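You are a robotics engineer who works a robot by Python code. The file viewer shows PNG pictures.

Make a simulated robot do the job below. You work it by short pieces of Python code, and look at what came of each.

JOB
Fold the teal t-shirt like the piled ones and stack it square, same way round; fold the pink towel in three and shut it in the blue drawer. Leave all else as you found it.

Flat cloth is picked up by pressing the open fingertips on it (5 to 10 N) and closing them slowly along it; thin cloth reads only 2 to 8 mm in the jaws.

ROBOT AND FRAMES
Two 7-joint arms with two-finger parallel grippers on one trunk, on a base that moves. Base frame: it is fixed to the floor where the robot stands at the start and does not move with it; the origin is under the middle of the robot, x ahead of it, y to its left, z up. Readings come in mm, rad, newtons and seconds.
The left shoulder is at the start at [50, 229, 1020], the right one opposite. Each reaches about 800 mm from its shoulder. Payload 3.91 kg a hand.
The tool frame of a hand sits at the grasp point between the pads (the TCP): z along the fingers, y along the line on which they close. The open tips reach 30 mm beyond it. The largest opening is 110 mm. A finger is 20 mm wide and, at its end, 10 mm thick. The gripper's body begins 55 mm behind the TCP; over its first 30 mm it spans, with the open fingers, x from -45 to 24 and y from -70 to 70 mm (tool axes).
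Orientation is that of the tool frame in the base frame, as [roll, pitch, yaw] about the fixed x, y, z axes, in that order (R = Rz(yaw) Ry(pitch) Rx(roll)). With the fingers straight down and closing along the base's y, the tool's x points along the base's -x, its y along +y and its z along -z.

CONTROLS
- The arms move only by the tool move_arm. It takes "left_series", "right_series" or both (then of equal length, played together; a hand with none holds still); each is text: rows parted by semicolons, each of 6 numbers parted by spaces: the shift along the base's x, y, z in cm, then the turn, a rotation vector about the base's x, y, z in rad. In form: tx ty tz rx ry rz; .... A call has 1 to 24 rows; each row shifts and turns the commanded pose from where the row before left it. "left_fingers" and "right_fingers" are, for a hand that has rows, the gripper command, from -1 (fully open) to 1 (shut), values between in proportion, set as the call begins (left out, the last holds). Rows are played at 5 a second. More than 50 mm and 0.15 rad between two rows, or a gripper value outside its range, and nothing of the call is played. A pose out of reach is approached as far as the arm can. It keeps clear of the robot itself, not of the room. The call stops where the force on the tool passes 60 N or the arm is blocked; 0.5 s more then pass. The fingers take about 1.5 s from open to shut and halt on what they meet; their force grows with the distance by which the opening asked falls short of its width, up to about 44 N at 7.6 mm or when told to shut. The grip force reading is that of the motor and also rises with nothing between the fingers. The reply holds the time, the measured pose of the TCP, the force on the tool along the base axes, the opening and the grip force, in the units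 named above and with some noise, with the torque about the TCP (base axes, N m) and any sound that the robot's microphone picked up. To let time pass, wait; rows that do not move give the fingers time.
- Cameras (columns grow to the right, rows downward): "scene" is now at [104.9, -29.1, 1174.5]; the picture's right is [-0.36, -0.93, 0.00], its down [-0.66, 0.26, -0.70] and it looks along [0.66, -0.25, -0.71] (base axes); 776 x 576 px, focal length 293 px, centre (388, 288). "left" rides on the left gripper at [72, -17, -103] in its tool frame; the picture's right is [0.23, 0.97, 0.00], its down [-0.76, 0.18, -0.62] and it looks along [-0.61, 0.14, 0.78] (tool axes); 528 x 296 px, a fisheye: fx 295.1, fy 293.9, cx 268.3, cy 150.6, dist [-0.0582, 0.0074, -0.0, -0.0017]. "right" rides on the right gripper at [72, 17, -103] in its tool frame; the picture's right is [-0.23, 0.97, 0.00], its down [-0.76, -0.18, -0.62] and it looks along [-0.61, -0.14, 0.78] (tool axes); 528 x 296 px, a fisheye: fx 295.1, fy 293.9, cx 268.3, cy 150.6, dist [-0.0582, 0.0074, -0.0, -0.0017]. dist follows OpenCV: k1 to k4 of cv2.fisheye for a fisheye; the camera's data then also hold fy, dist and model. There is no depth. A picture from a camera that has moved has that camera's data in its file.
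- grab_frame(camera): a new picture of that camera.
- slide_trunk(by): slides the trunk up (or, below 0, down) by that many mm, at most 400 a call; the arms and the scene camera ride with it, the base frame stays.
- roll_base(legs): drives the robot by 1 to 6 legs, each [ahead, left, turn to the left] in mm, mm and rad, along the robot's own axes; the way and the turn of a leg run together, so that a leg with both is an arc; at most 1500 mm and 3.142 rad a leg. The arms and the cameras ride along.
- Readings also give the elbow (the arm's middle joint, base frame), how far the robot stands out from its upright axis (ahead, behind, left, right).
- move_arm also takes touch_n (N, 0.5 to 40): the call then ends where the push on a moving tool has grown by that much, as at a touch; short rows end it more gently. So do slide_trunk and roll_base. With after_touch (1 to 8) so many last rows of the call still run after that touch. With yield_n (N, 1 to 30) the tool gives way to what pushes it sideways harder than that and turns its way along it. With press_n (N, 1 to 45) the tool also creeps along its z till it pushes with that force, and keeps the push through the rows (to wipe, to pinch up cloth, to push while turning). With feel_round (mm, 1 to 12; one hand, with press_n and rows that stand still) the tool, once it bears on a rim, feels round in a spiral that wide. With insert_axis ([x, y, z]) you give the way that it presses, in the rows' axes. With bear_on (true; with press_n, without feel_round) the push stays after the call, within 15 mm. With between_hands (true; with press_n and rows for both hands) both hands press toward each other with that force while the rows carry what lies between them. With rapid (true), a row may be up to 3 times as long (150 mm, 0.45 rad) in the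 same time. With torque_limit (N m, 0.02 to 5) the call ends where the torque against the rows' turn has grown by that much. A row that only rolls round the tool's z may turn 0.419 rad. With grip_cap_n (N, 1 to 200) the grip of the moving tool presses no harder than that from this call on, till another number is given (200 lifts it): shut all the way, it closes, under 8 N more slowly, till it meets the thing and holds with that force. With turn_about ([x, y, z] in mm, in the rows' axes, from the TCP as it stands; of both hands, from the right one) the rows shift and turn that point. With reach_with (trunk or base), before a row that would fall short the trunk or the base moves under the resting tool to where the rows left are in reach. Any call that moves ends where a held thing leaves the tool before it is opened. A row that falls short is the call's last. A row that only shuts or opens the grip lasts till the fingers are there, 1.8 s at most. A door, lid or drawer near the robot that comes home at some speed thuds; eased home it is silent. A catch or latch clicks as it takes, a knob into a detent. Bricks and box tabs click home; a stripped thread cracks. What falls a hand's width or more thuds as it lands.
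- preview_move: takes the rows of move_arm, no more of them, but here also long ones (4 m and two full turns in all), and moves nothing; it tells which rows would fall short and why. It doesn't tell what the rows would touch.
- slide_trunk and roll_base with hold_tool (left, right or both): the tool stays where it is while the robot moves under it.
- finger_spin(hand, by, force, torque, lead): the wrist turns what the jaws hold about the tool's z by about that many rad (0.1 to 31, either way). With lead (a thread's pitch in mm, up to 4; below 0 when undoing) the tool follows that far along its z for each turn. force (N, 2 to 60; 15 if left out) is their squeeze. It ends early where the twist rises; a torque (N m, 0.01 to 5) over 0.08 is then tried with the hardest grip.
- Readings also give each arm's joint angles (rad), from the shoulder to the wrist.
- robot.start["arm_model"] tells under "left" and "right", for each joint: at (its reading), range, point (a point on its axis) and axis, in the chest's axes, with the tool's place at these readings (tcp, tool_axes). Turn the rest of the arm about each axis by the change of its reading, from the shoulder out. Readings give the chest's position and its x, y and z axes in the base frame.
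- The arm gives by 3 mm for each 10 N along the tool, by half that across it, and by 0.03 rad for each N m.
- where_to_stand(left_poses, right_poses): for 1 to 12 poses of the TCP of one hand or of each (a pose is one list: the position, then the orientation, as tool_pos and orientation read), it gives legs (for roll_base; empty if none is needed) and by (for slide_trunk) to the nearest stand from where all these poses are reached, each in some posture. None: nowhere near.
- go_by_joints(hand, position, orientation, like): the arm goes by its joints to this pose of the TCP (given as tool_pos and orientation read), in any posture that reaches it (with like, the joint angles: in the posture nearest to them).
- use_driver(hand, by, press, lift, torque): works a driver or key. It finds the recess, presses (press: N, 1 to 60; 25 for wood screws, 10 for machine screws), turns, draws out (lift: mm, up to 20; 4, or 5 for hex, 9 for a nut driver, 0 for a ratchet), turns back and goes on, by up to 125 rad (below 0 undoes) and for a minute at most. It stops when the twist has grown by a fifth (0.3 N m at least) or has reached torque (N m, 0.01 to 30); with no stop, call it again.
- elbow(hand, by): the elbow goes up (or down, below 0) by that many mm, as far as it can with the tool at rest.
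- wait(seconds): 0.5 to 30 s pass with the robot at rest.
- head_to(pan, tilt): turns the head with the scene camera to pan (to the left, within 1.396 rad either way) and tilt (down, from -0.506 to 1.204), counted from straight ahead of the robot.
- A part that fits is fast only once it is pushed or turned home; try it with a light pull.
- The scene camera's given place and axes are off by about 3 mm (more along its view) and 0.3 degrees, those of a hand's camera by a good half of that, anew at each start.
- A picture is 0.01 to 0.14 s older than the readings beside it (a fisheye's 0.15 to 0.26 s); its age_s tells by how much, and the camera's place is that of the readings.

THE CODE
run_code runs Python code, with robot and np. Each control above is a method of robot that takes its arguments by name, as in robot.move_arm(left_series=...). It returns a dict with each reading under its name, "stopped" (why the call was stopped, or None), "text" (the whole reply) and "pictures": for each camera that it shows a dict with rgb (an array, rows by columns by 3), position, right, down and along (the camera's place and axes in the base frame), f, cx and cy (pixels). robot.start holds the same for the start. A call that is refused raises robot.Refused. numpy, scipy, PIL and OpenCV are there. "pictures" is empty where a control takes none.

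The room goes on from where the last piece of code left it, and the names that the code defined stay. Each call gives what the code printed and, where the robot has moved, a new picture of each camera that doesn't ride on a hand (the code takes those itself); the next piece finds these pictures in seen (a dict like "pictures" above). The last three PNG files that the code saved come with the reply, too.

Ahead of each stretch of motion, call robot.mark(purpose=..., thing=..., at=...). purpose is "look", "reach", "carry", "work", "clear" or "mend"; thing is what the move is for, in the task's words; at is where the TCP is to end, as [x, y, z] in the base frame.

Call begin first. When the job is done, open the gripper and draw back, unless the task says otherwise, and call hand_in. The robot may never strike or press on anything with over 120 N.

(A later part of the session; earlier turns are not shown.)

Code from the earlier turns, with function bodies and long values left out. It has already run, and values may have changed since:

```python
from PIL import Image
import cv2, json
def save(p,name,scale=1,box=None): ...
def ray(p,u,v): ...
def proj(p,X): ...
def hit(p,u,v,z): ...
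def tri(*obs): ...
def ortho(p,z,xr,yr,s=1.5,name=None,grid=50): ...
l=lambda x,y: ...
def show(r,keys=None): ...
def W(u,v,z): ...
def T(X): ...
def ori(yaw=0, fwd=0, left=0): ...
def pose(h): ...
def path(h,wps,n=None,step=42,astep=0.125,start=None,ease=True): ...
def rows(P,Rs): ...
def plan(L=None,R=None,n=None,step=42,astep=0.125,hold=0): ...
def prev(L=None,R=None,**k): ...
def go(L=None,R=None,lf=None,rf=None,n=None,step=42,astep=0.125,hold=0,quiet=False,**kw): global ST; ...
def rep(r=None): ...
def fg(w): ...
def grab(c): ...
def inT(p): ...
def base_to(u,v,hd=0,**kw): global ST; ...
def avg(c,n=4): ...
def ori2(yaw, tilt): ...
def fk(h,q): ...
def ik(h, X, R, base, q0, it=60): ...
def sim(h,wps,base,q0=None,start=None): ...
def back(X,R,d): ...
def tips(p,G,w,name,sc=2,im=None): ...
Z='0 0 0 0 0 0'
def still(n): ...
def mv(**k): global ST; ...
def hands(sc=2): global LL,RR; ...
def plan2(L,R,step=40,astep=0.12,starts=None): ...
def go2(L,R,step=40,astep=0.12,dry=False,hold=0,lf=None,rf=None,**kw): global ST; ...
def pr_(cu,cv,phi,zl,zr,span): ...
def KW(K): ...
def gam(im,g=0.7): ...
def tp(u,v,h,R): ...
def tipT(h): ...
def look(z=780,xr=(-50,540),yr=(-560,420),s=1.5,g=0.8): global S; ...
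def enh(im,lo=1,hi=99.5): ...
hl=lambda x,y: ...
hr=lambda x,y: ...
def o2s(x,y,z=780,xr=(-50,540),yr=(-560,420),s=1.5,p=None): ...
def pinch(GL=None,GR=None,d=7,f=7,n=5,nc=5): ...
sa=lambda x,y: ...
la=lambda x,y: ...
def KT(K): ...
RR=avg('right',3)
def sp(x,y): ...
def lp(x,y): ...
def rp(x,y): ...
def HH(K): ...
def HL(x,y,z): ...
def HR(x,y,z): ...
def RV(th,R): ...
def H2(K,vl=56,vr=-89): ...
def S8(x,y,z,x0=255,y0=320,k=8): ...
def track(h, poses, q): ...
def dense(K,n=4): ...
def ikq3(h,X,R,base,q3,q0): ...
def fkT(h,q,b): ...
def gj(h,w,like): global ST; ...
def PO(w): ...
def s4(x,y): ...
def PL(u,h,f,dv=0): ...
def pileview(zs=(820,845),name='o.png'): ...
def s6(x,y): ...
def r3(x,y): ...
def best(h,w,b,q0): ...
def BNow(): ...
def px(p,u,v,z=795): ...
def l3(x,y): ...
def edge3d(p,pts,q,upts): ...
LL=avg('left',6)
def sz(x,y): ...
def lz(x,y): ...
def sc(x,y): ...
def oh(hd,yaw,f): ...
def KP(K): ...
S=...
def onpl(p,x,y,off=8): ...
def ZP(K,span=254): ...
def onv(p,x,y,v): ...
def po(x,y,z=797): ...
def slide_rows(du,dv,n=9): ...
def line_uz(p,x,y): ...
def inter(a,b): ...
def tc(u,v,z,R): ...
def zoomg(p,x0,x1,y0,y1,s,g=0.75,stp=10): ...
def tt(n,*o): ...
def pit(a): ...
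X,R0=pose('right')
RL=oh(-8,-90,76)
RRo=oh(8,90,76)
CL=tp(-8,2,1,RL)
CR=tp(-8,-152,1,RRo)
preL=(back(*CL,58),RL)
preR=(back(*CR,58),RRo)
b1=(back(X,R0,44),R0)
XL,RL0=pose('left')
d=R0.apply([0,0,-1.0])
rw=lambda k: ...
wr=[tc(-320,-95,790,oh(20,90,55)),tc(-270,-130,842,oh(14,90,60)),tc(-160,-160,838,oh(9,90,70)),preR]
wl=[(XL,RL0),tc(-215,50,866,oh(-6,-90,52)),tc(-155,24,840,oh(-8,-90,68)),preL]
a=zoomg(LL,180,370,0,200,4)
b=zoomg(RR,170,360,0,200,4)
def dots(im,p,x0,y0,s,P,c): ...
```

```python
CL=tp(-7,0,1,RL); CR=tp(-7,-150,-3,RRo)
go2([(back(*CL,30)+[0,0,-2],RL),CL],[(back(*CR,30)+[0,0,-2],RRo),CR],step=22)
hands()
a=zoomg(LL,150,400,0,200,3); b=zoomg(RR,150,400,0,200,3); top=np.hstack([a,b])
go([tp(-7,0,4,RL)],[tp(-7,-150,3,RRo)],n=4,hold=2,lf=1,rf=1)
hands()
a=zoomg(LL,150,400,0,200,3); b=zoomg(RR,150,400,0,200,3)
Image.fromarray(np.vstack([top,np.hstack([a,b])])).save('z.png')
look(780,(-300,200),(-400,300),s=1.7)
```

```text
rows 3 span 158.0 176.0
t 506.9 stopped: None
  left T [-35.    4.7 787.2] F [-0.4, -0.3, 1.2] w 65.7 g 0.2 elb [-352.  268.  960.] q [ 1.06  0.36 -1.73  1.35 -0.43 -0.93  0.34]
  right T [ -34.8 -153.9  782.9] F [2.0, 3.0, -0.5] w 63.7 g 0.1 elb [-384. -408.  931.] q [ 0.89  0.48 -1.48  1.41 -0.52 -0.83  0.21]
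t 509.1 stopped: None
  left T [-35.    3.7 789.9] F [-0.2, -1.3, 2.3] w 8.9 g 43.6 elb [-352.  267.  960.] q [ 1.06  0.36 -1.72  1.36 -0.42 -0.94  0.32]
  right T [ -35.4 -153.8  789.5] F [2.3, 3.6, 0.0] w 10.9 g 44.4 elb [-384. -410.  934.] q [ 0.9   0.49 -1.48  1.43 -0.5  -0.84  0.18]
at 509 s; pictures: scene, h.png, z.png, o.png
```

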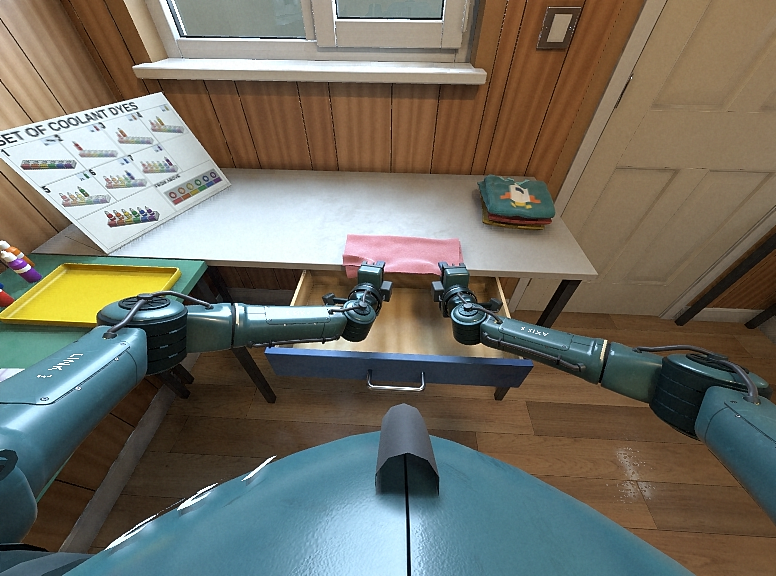

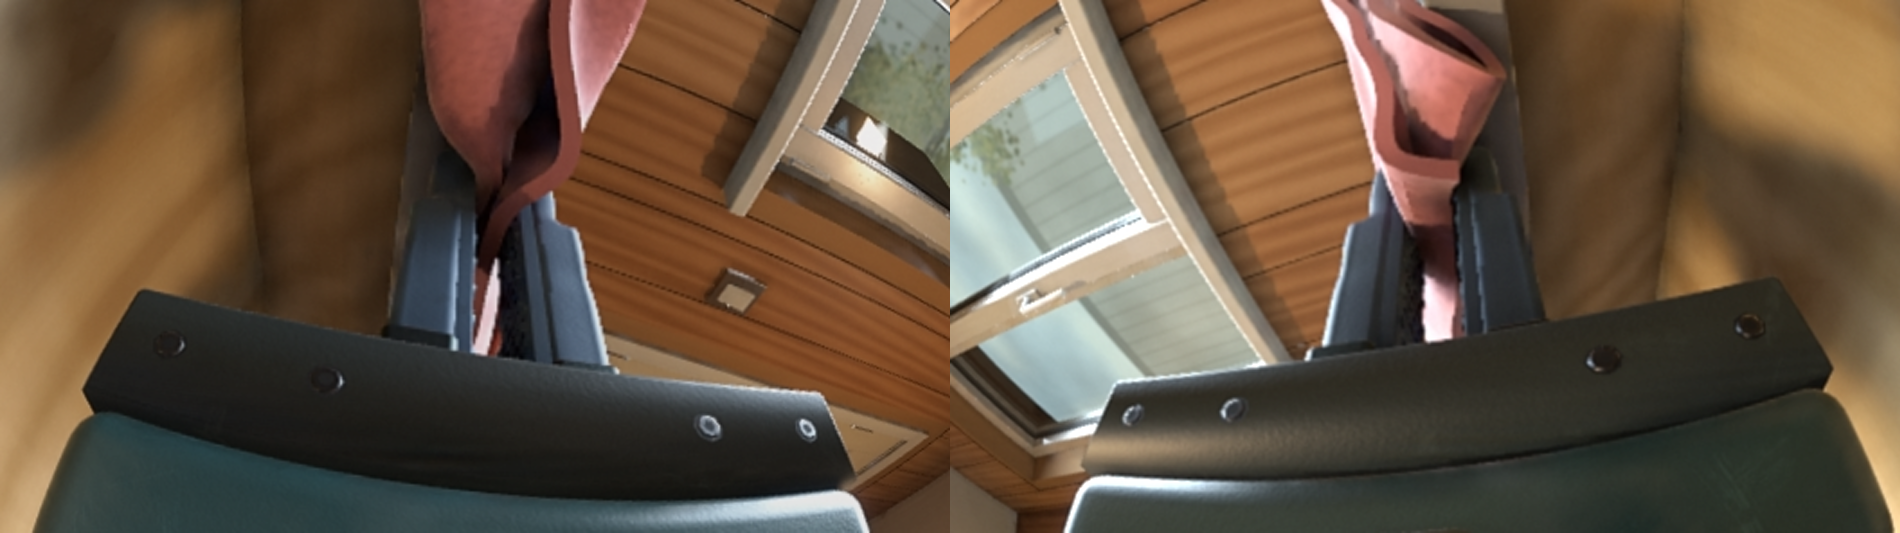

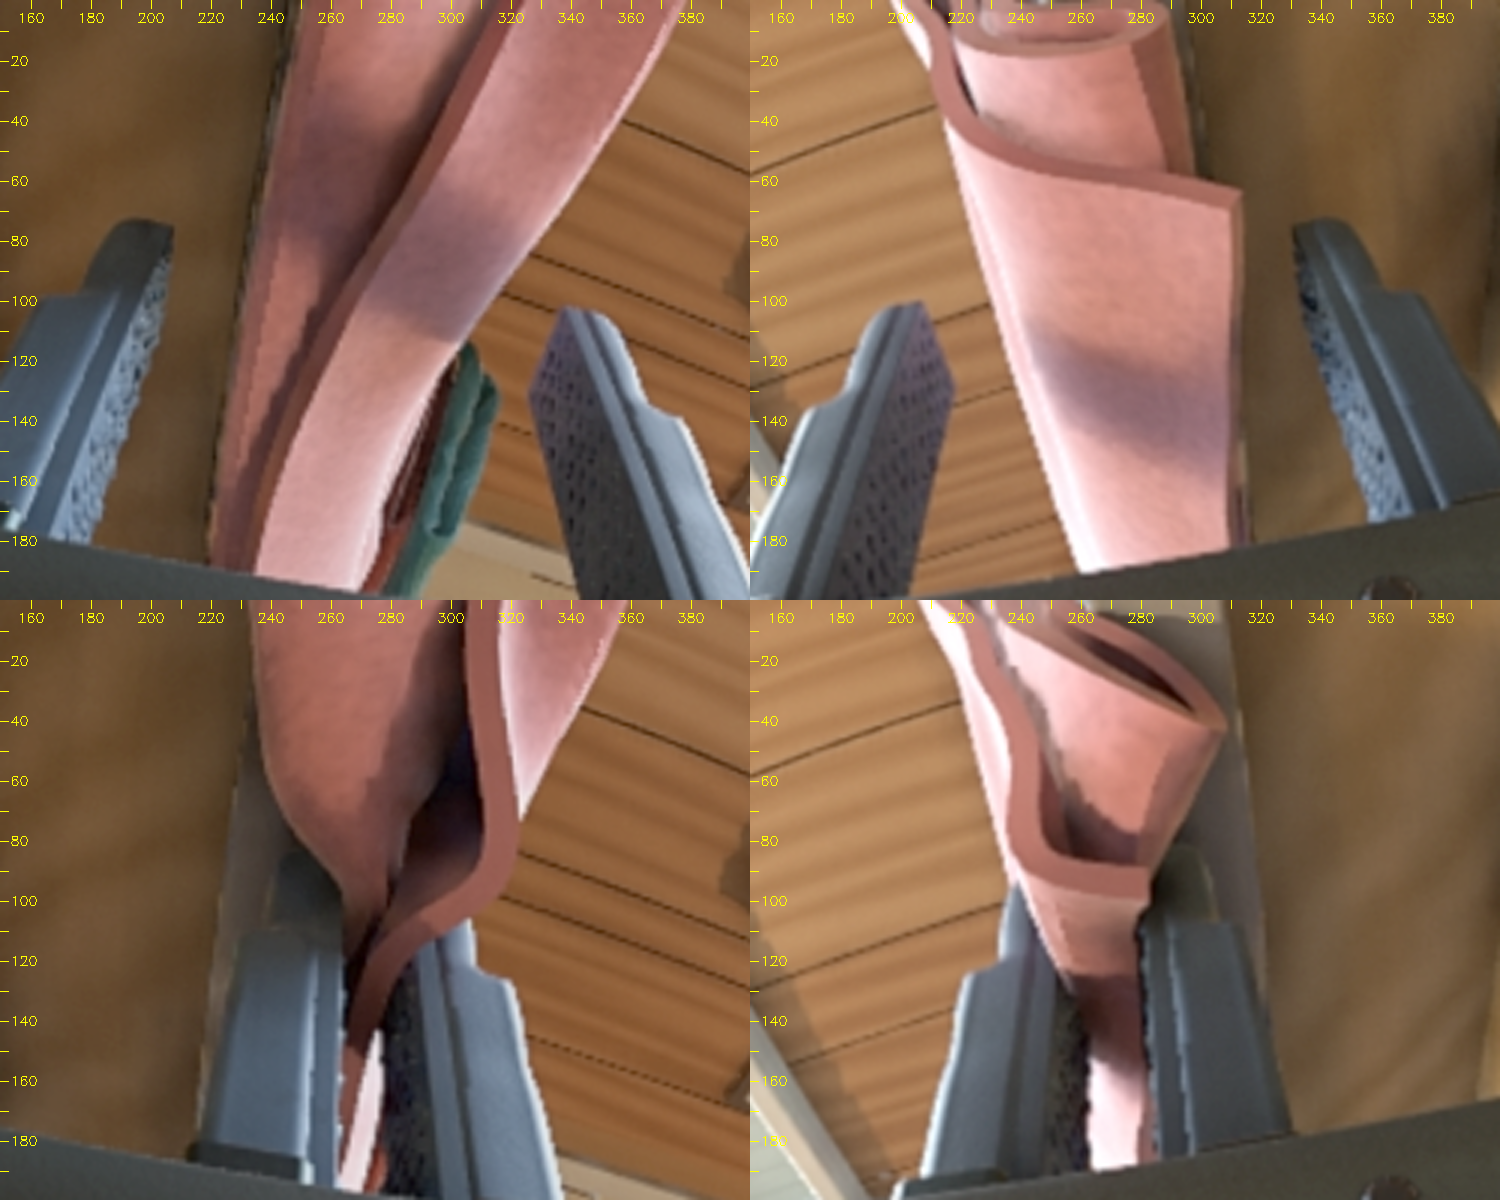

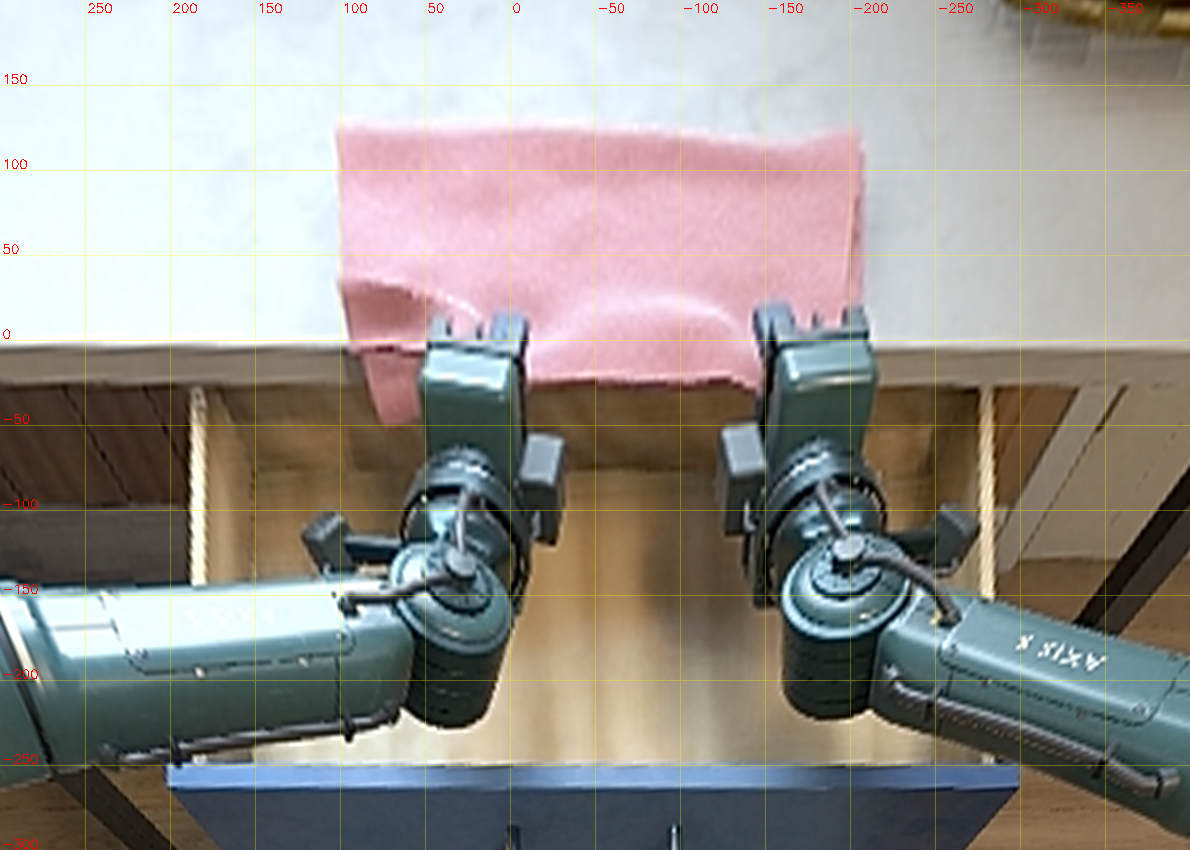

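```python
def TP(K,dv=0):
    return [tp(u,0+dv,h,pit(a)*RL) for u,h,a in K],[tp(u,-150+dv,h-1,pit(a)*RRo) for u,h,a in K]
wl,wr=TP([(-10,45,24),(-16,95,48),(-26,128,60)])
robot.mark(purpose='carry',thing='pink towel: into the blue drawer',at=list(TP([(-138,-91,66)])[1][0][0]))
go2(wl,wr,step=25,astep=0.1,hold=1)
hands(); S=avg('scene',4)
Image.fromarray(zoomg(S,290,510,190,340,7)).save('z2.png')
```

```text
rows 12 span 157.0 158.0
t 511.9 stopped: None
  left T [-34.    3.2 934.8] F [-0.3, -2.2, 0.2] w 8.9 g 43.8 elb [-304.  237. 1110.] q [ 1.57  0.26 -1.54  1.09  1.44 -1.3  -0.78]
  right T [ -33.5 -153.8  933.1] F [0.8, 2.7, -0.6] w 8.9 g 44.2 elb [-312. -377. 1087.] q [ 1.48  0.38 -1.4   1.17  1.34 -1.37 -0.84]
at 513 s; pictures: scene, h.png, z2.png
```

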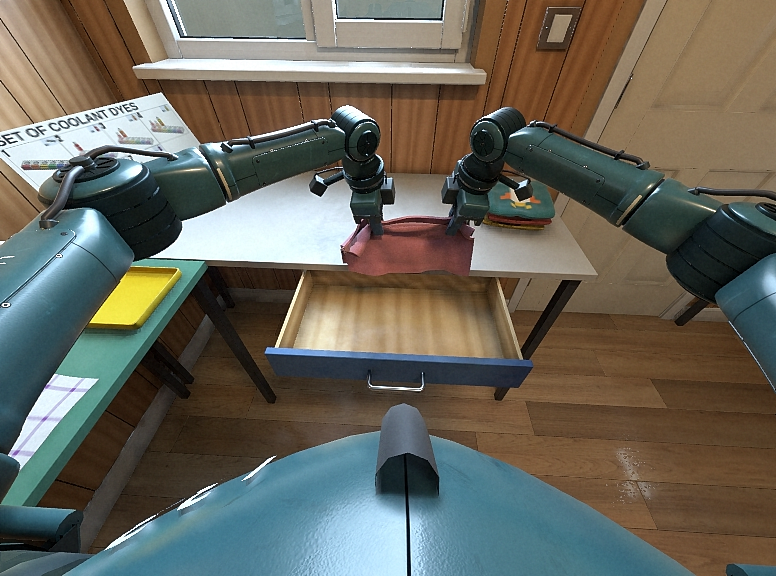

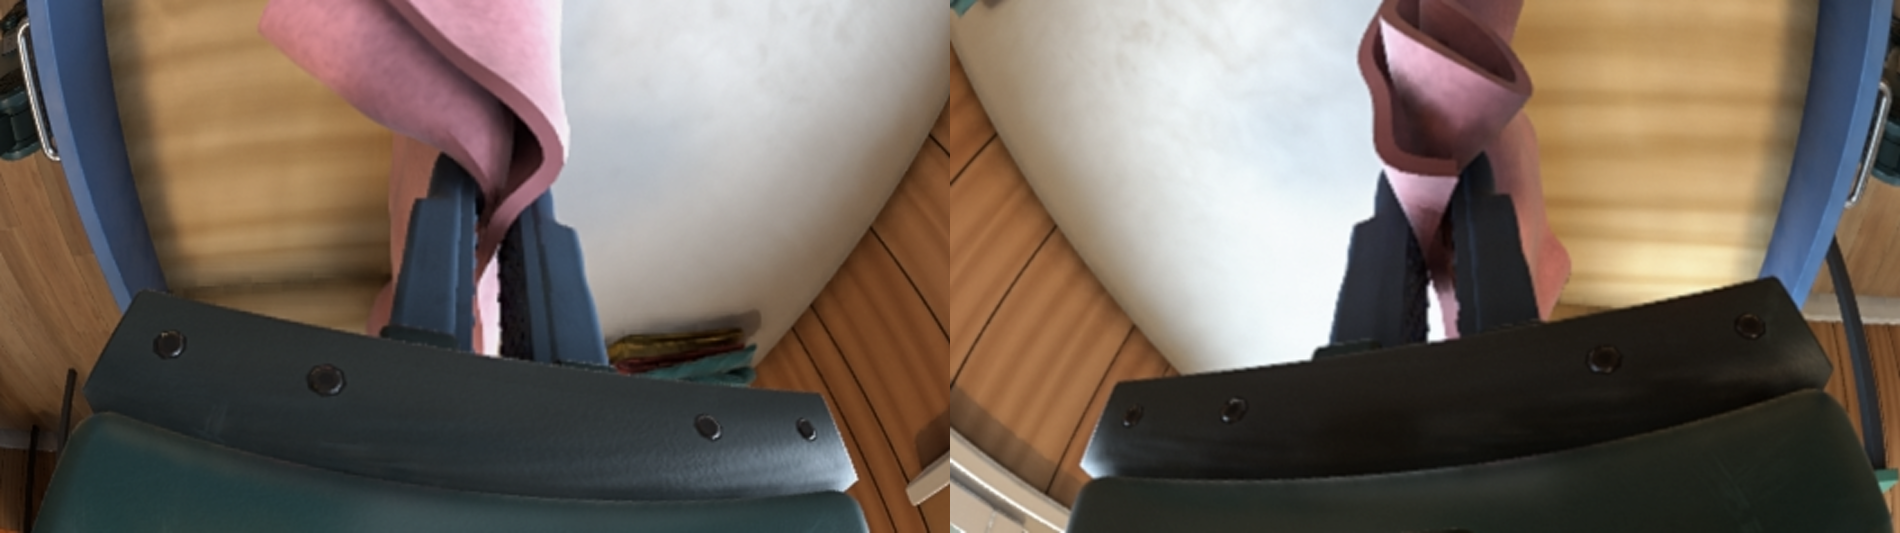

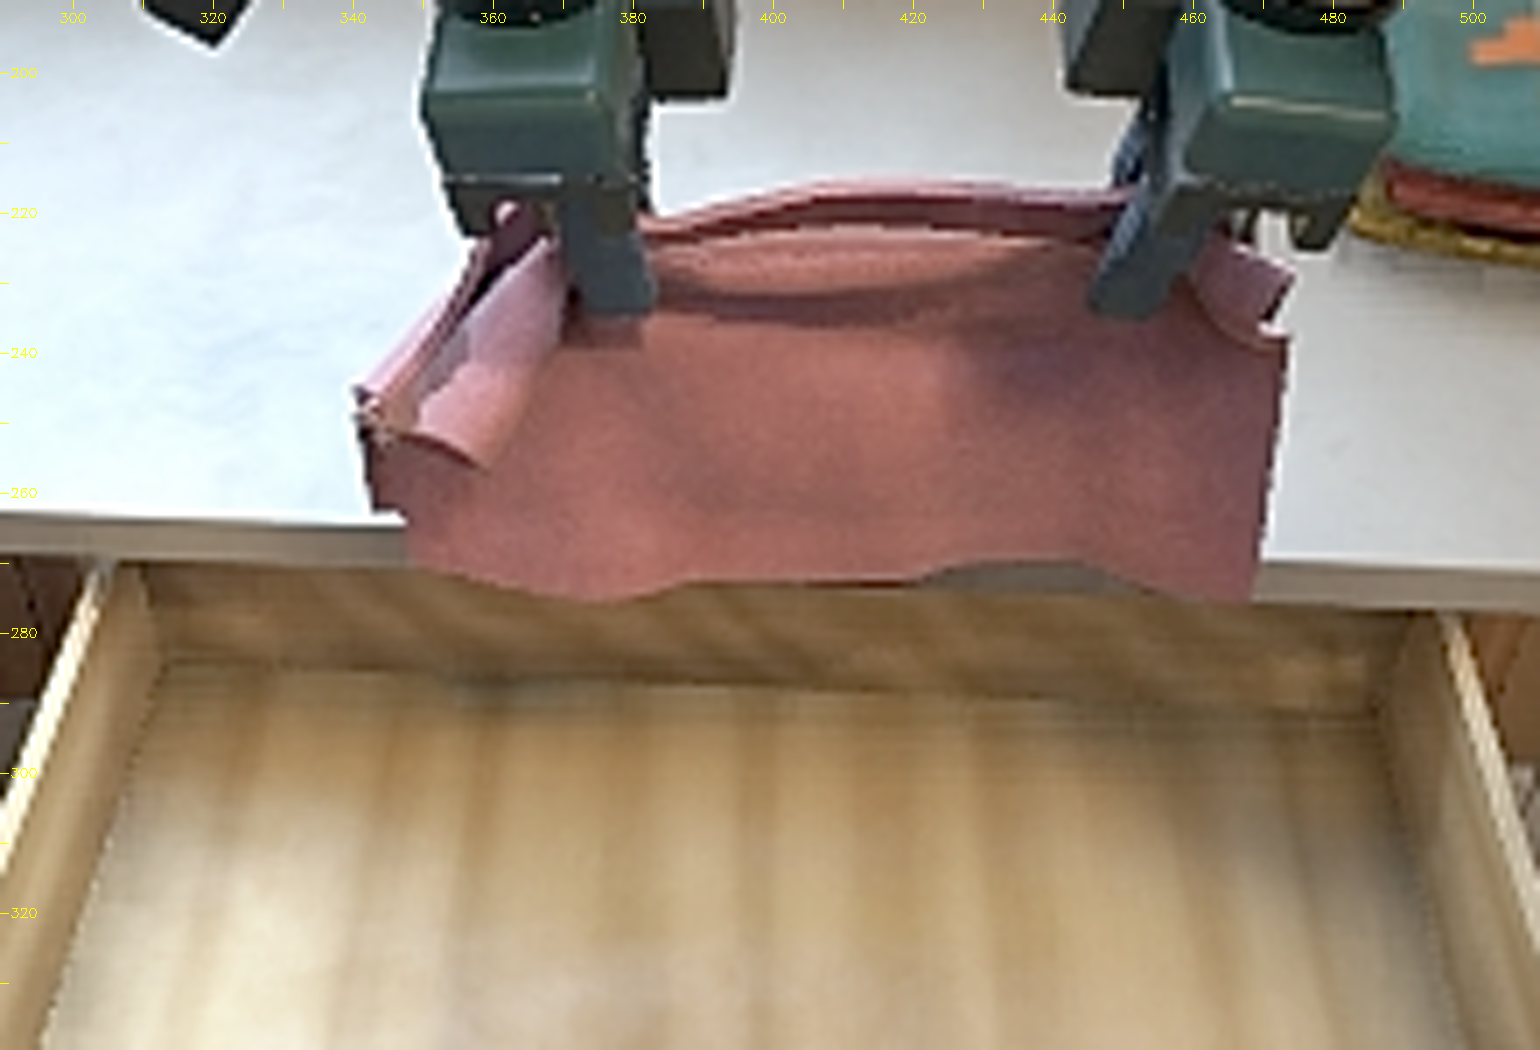

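```python
a=zoomg(LL,120,340,0,200,4); b=zoomg(RR,200,420,0,200,4)
Image.fromarray(np.hstack([a,b])).save('z.png')
tt('left fold corner',(LL,144,15),(S,359,256))
tt('right fold corner',(RR,323,48),(S,474.5,229))
tt('bottom right',(LL,205,180),(S,468,275))
tt('bottom left',(RR,344,146),(S,348,269.5))
print(tipT('left'),tipT('right'))
for x,y in ((348,269.5),(375,275),(400,272.5),(440,269.5),(468,275)): print([T(hit(S,x,y,z)).round() for z in (780,790)])
```

```text
left fold corner [-89.5  36.2 880.9] [1.2, 1.2]
right fold corner [ -58.8 -193.6  932.3] [2.6, 2.6]
bottom right [ -40.4 -208.9  796.9] [1.8, 1.8]
bottom left [-38.9  60.8 767.3] [27.0, 27.0]
[-25.98470543  -0.76307916 128.21412693] [ -25.53233922 -149.71254798  126.5045664 ]
[array([-21.,  78., 780.]), array([-32.,  75., 790.])]
[array([-37.,  10., 780.]), array([-47.,   9., 790.])]
[array([-24., -50., 780.]), array([-35., -50., 790.])]
[array([  -8., -147.,  780.]), array([ -19., -145.,  790.])]
[array([ -24., -213.,  780.]), array([ -35., -210.,  790.])]
at 513 s; pictures: z.png
```

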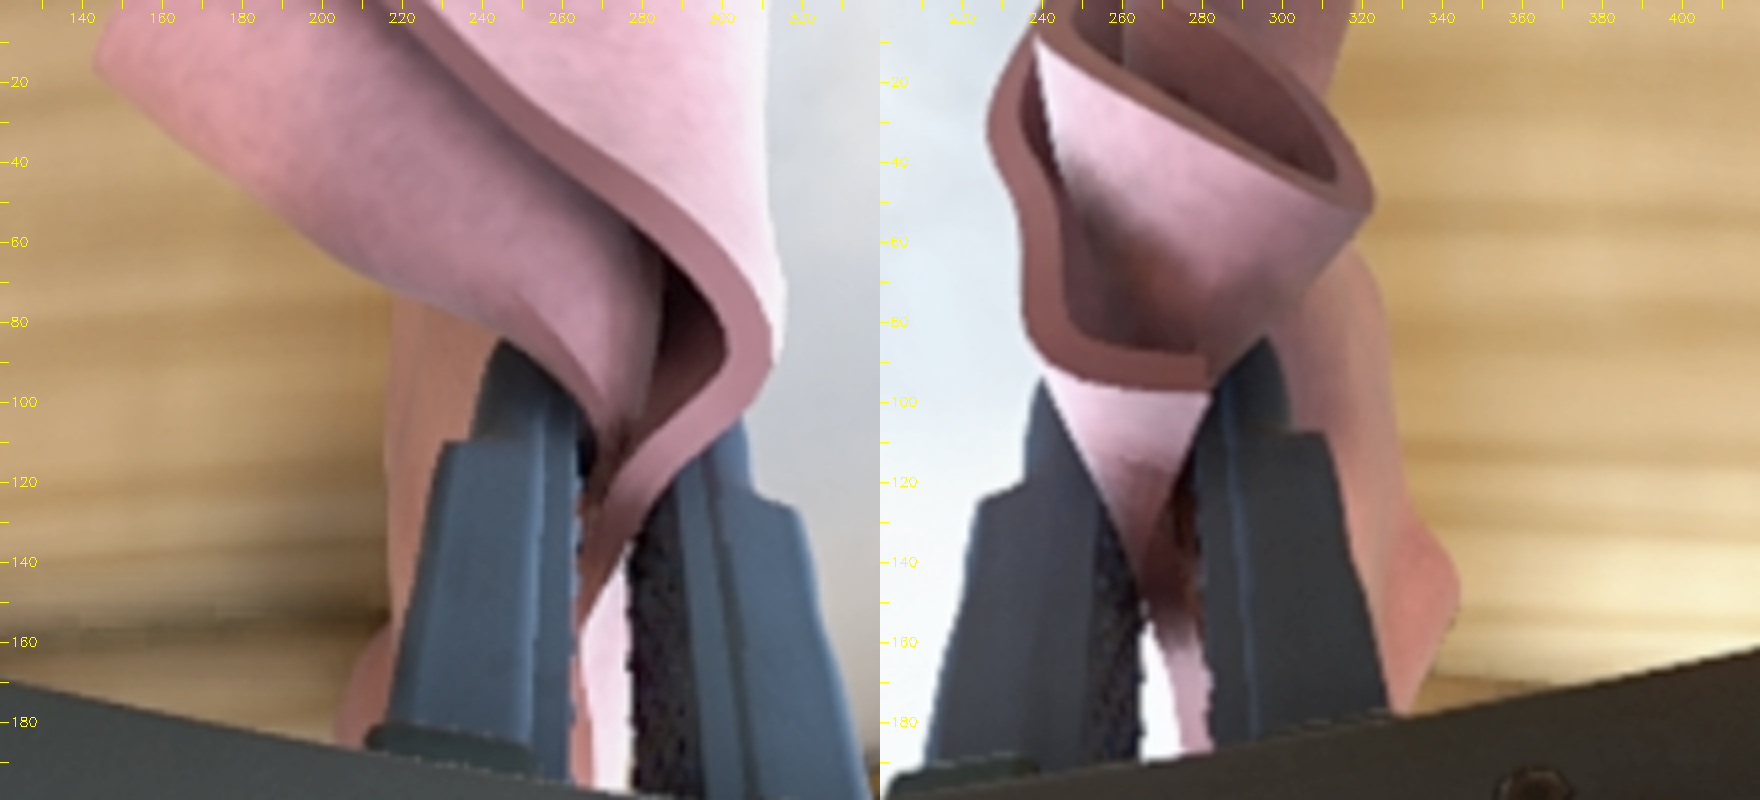

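```python
def TP(K):
    return [tp(u,0+dv,h,pit(a)*RL) for u,dv,h,a in K],[tp(u,-150+dv,h-1,pit(a)*RRo) for u,dv,h,a in K]
wl,wr=TP([(-42,3,116,60),(-39,8,70,60),(-33,14,26,60),(-60,17,8,59),(-103,18,-16,58),(-134,18,-48,60)])
go2(wl,wr,step=20,astep=0.1,hold=1)
hands(); S=avg('scene',4)
Image.fromarray(zoomg(S,290,510,230,380,7)).save('z2.png')
```

```text
rows 13 span 157.0 158.0
t 516.2 stopped: None
  left T [-141.6   21.7  758.3] F [-0.2, -3.1, 0.7] w 8.9 g 44.0 elb [-336.  297. 1027.] q [ 1.29  0.46 -1.72  1.53  1.11 -1.05 -0.42]
  right T [-142.1 -136.   757.8] F [0.7, 3.4, -0.3] w 8.9 g 43.8 elb [-346. -413. 1003.] q [ 1.18  0.51 -1.57  1.56  1.03 -1.13 -0.47]
at 516 s; pictures: scene, h.png, z2.png
```

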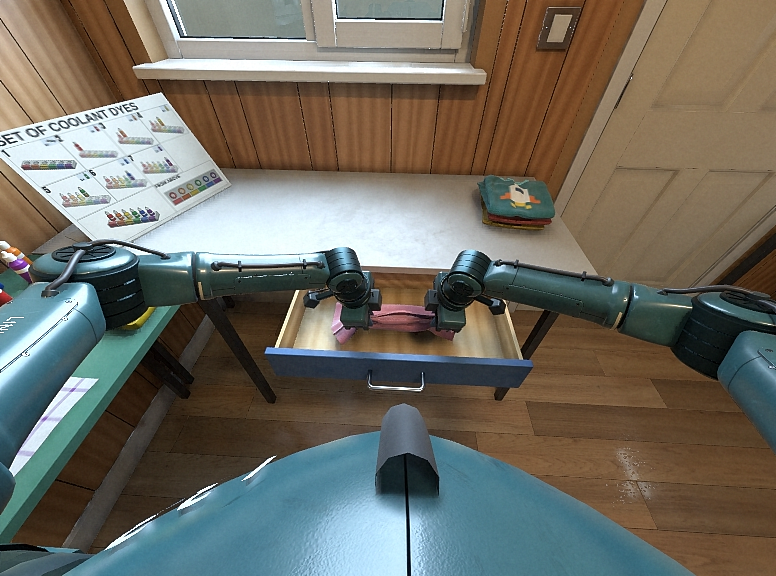

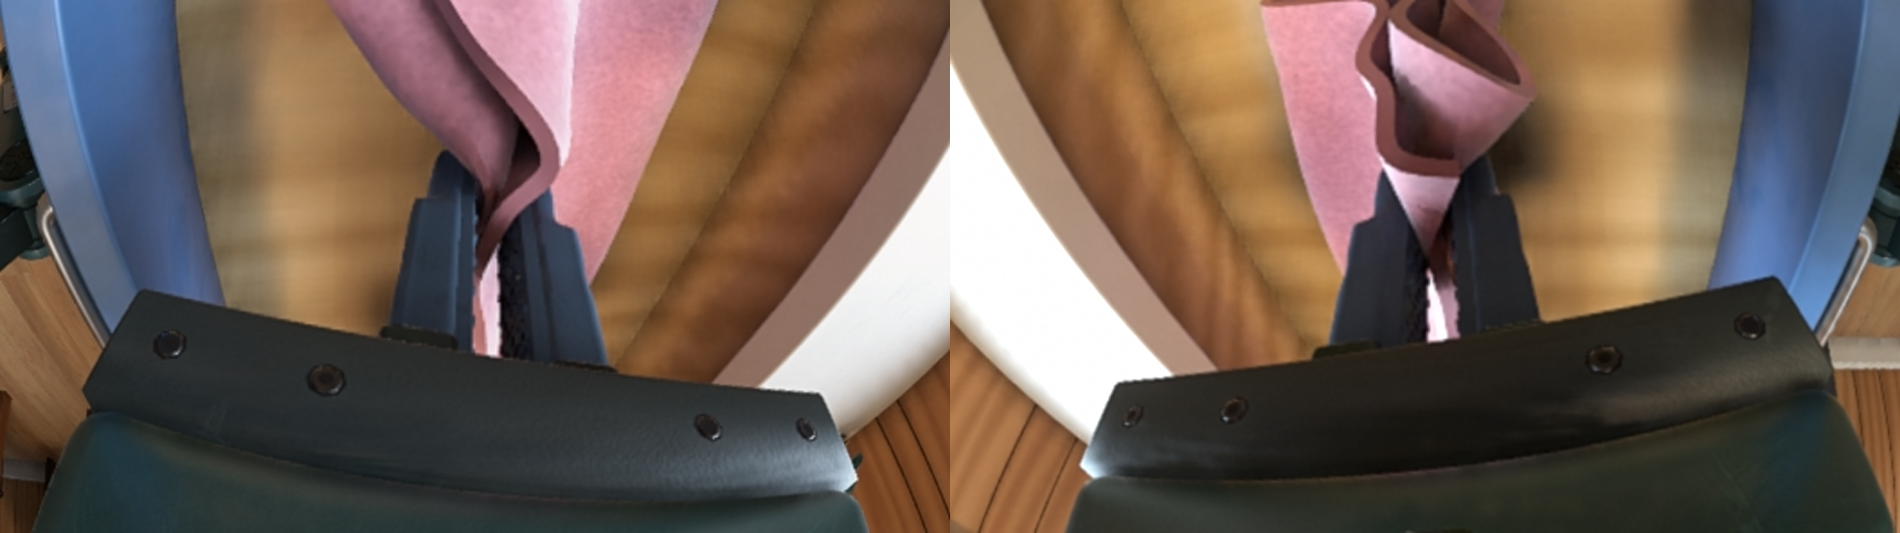

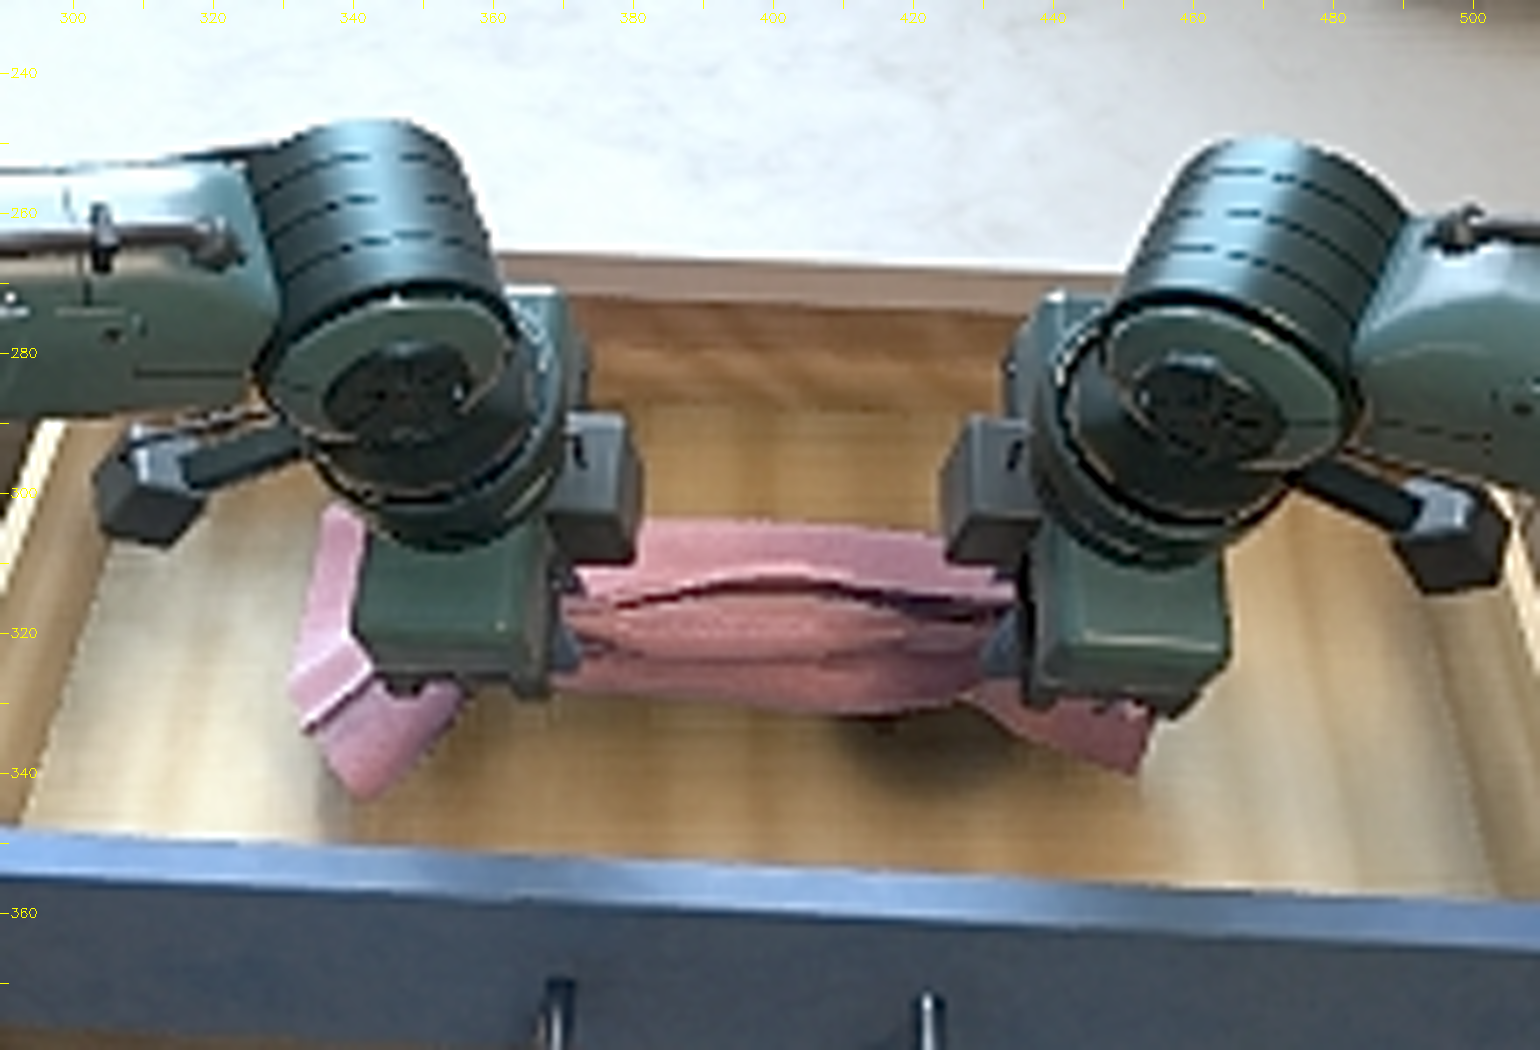

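```python
print(T(hit(S,400,303.7,690)).round(),T(hit(LL,395,2,688)).round(),T(hit(LL,330,150,688)).round(),T(hit(RR,174,4,688)).round(),T(hit(RR,215,150,688)).round())
print('left corner',[T(hit(S,341.5,343.5,z)).round() for z in (680,695,710)])
wl,wr=TP([(-150,17,-66,66),(-158,13,-87,71)])
go2(wl,wr,step=11,astep=0.05,hold=1,touch_n=6)
hands(); S=avg('scene',4)
Image.fromarray(zoomg(S,290,510,230,380,7)).save('z2.png')
```

```text
[-46. -53. 690.] [-46.  76. 688.] [-45. -71. 688.] [ -71. -183.  688.] [-55. -45. 688.]
left corner [array([-169.,   81.,  680.]), array([-179.,   78.,  695.]), array([-188.,   74.,  710.])]
rows 6 span 158.0 158.0
t 518.5 stopped: None
  left T [-160.1   16.   722.9] F [-0.8, -3.3, 5.2] w 8.9 g 44.1 elb [-333.  278. 1011.] q [ 1.24  0.39 -1.72  1.38  1.3  -1.09 -0.56]
  right T [-160.7 -141.   720.4] F [0.1, 3.1, 0.8] w 8.9 g 43.5 elb [-347. -401.  987.] q [ 1.13  0.46 -1.56  1.42  1.21 -1.17 -0.61]
at 519 s; pictures: scene, h.png, z2.png
```

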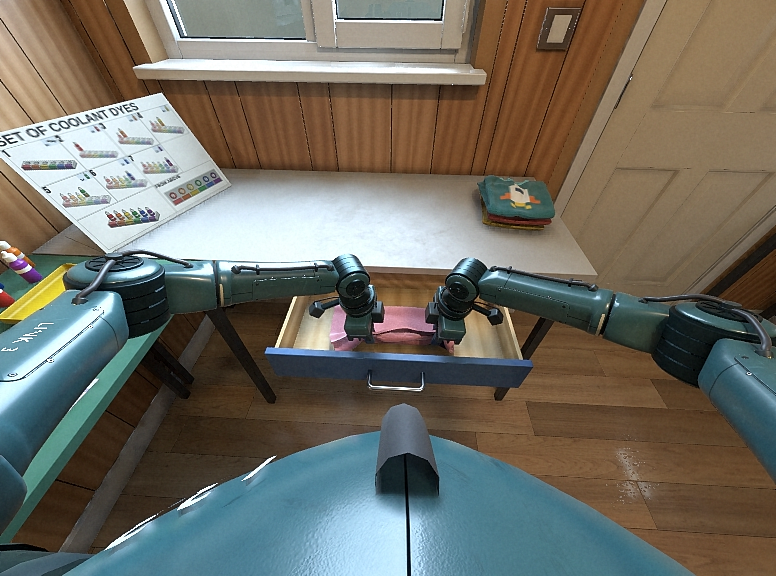

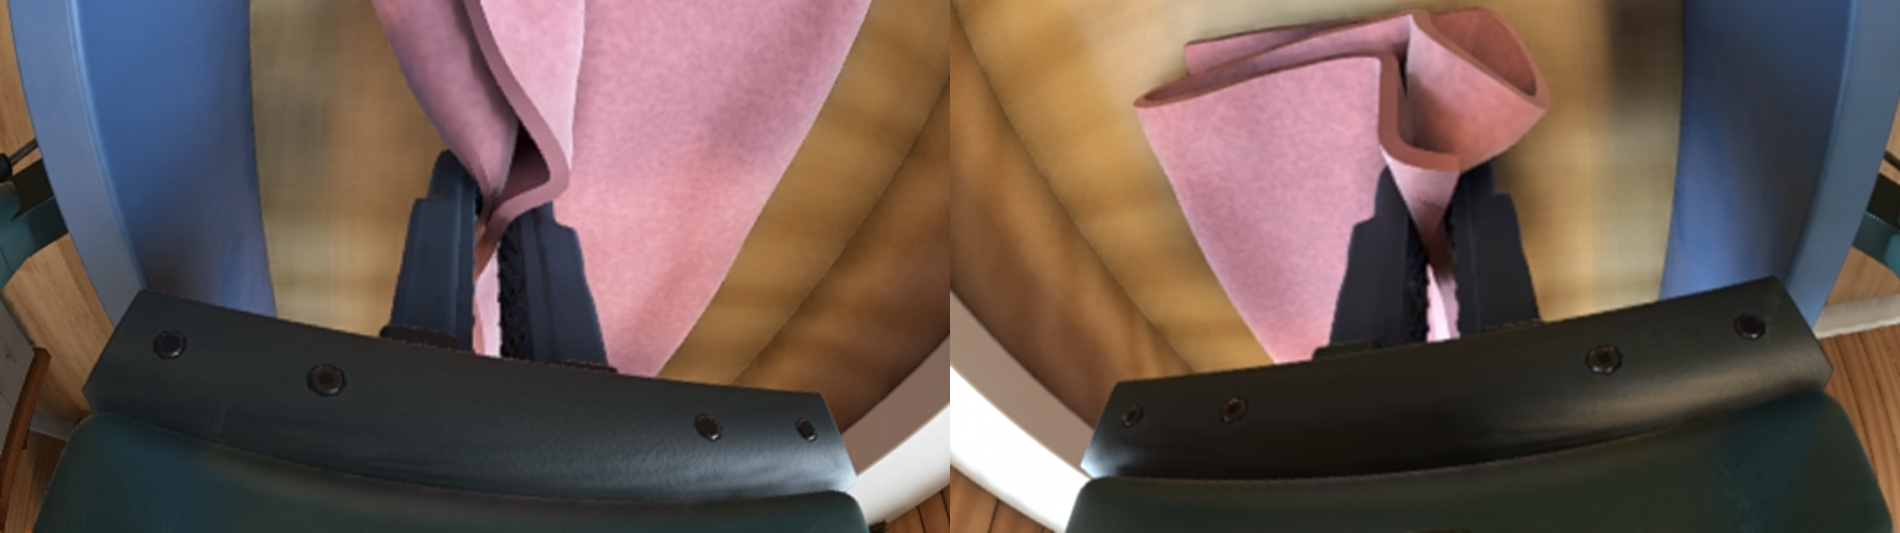

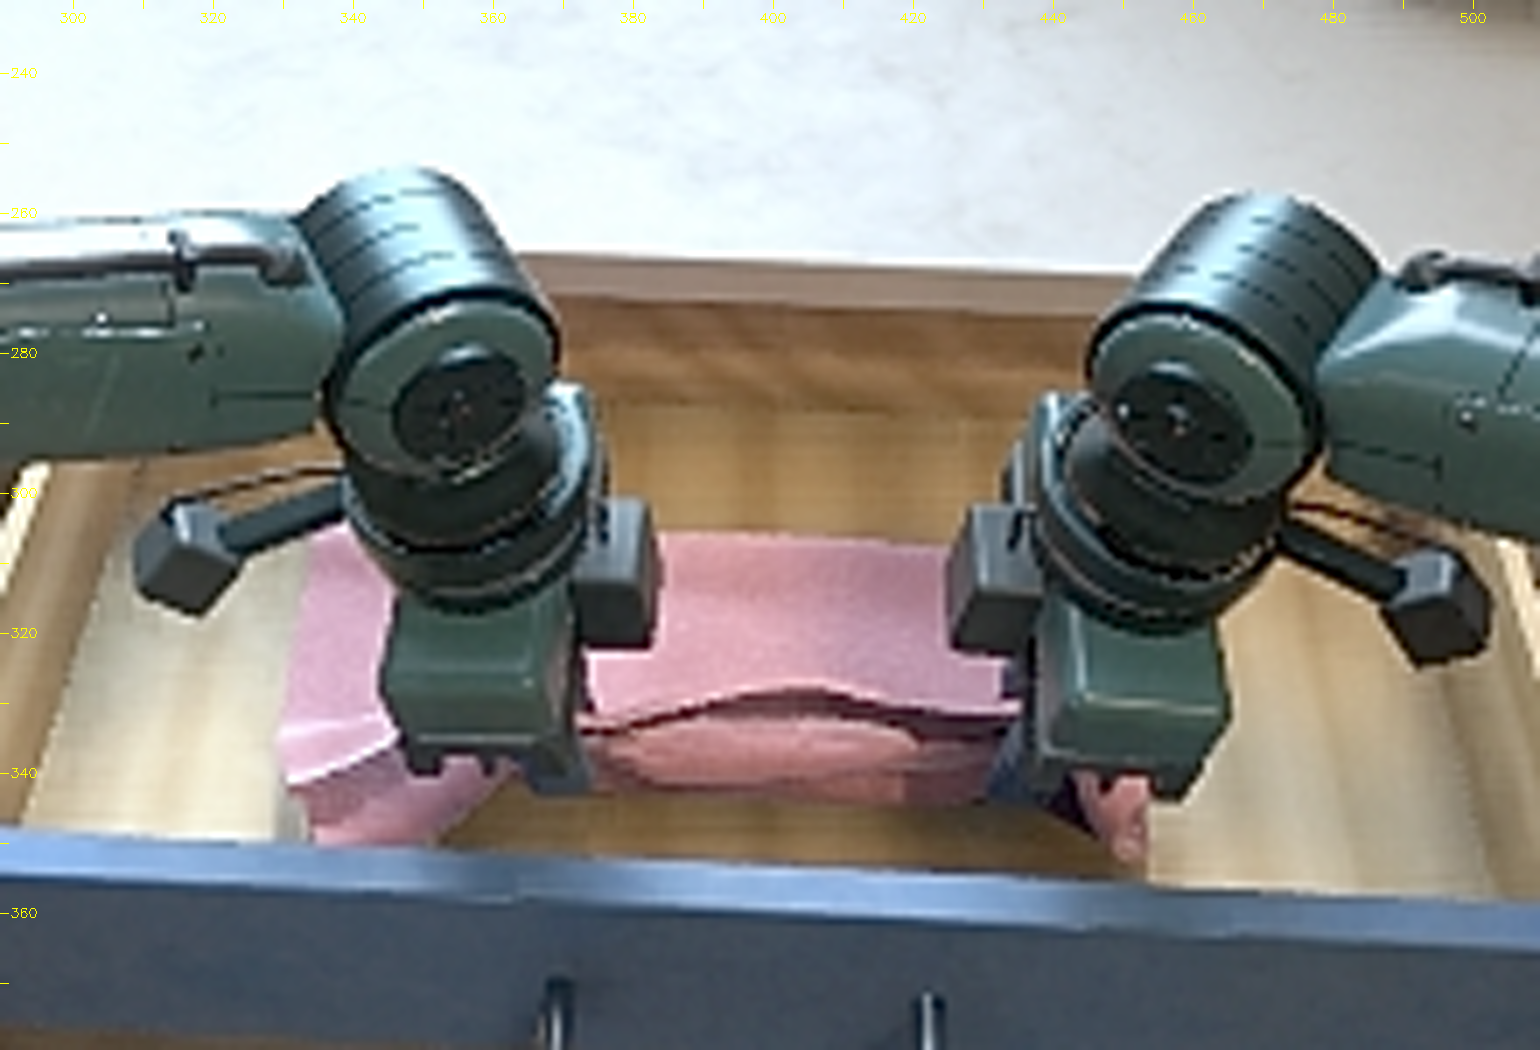

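```python
wl,wr=TP([(-160,13,-83,71),(-172,13,-77,72),(-184,13,-68,73),(-186,13,-35,73)])
robot.mark(purpose='clear',thing='pink towel',at=list(wr[-1][0]))
mv(left_series='0 0 0.15 0 0 0; '+Z,right_series='0 0 0.15 0 0 0; '+Z,left_fingers=fg(28),right_fingers=fg(28))
go2(wl[1:],wr[1:],step=11,astep=0.05)
hands(); S=avg('scene',4)
Image.fromarray(zoomg(S,290,510,230,380,7)).save('z2.png')
```

```text
t 519.8 stopped: None
  left T [-160.4   17.   722.4] F [-0.1, 0.1, 0.7] w 27.7 g 0.1 elb [-333.  277. 1011.] q [ 1.24  0.39 -1.72  1.38  1.31 -1.1  -0.56]
  right T [-159.8 -141.4  721.1] F [-0.1, -0.1, -0.1] w 28.1 g 0.0 elb [-345. -399.  988.] q [ 1.13  0.45 -1.56  1.4   1.21 -1.18 -0.61]
rows 6 span 158.0 158.0
t 521.7 stopped: None
  left T [-187.8   16.8  773.4] F [-0.1, 0.0, 0.6] w 27.7 g 0.1 elb [-333.  300. 1037.] q [ 1.32  0.47 -1.7   1.58  1.35 -1.19 -0.46]
  right T [-188.  -141.6  771.9] F [0.1, -0.3, -0.1] w 28.1 g 0.1 elb [-348. -424. 1011.] q [ 1.2   0.54 -1.55  1.62  1.26 -1.27 -0.51]
at 522 s; pictures: scene, h.png, z2.png
```

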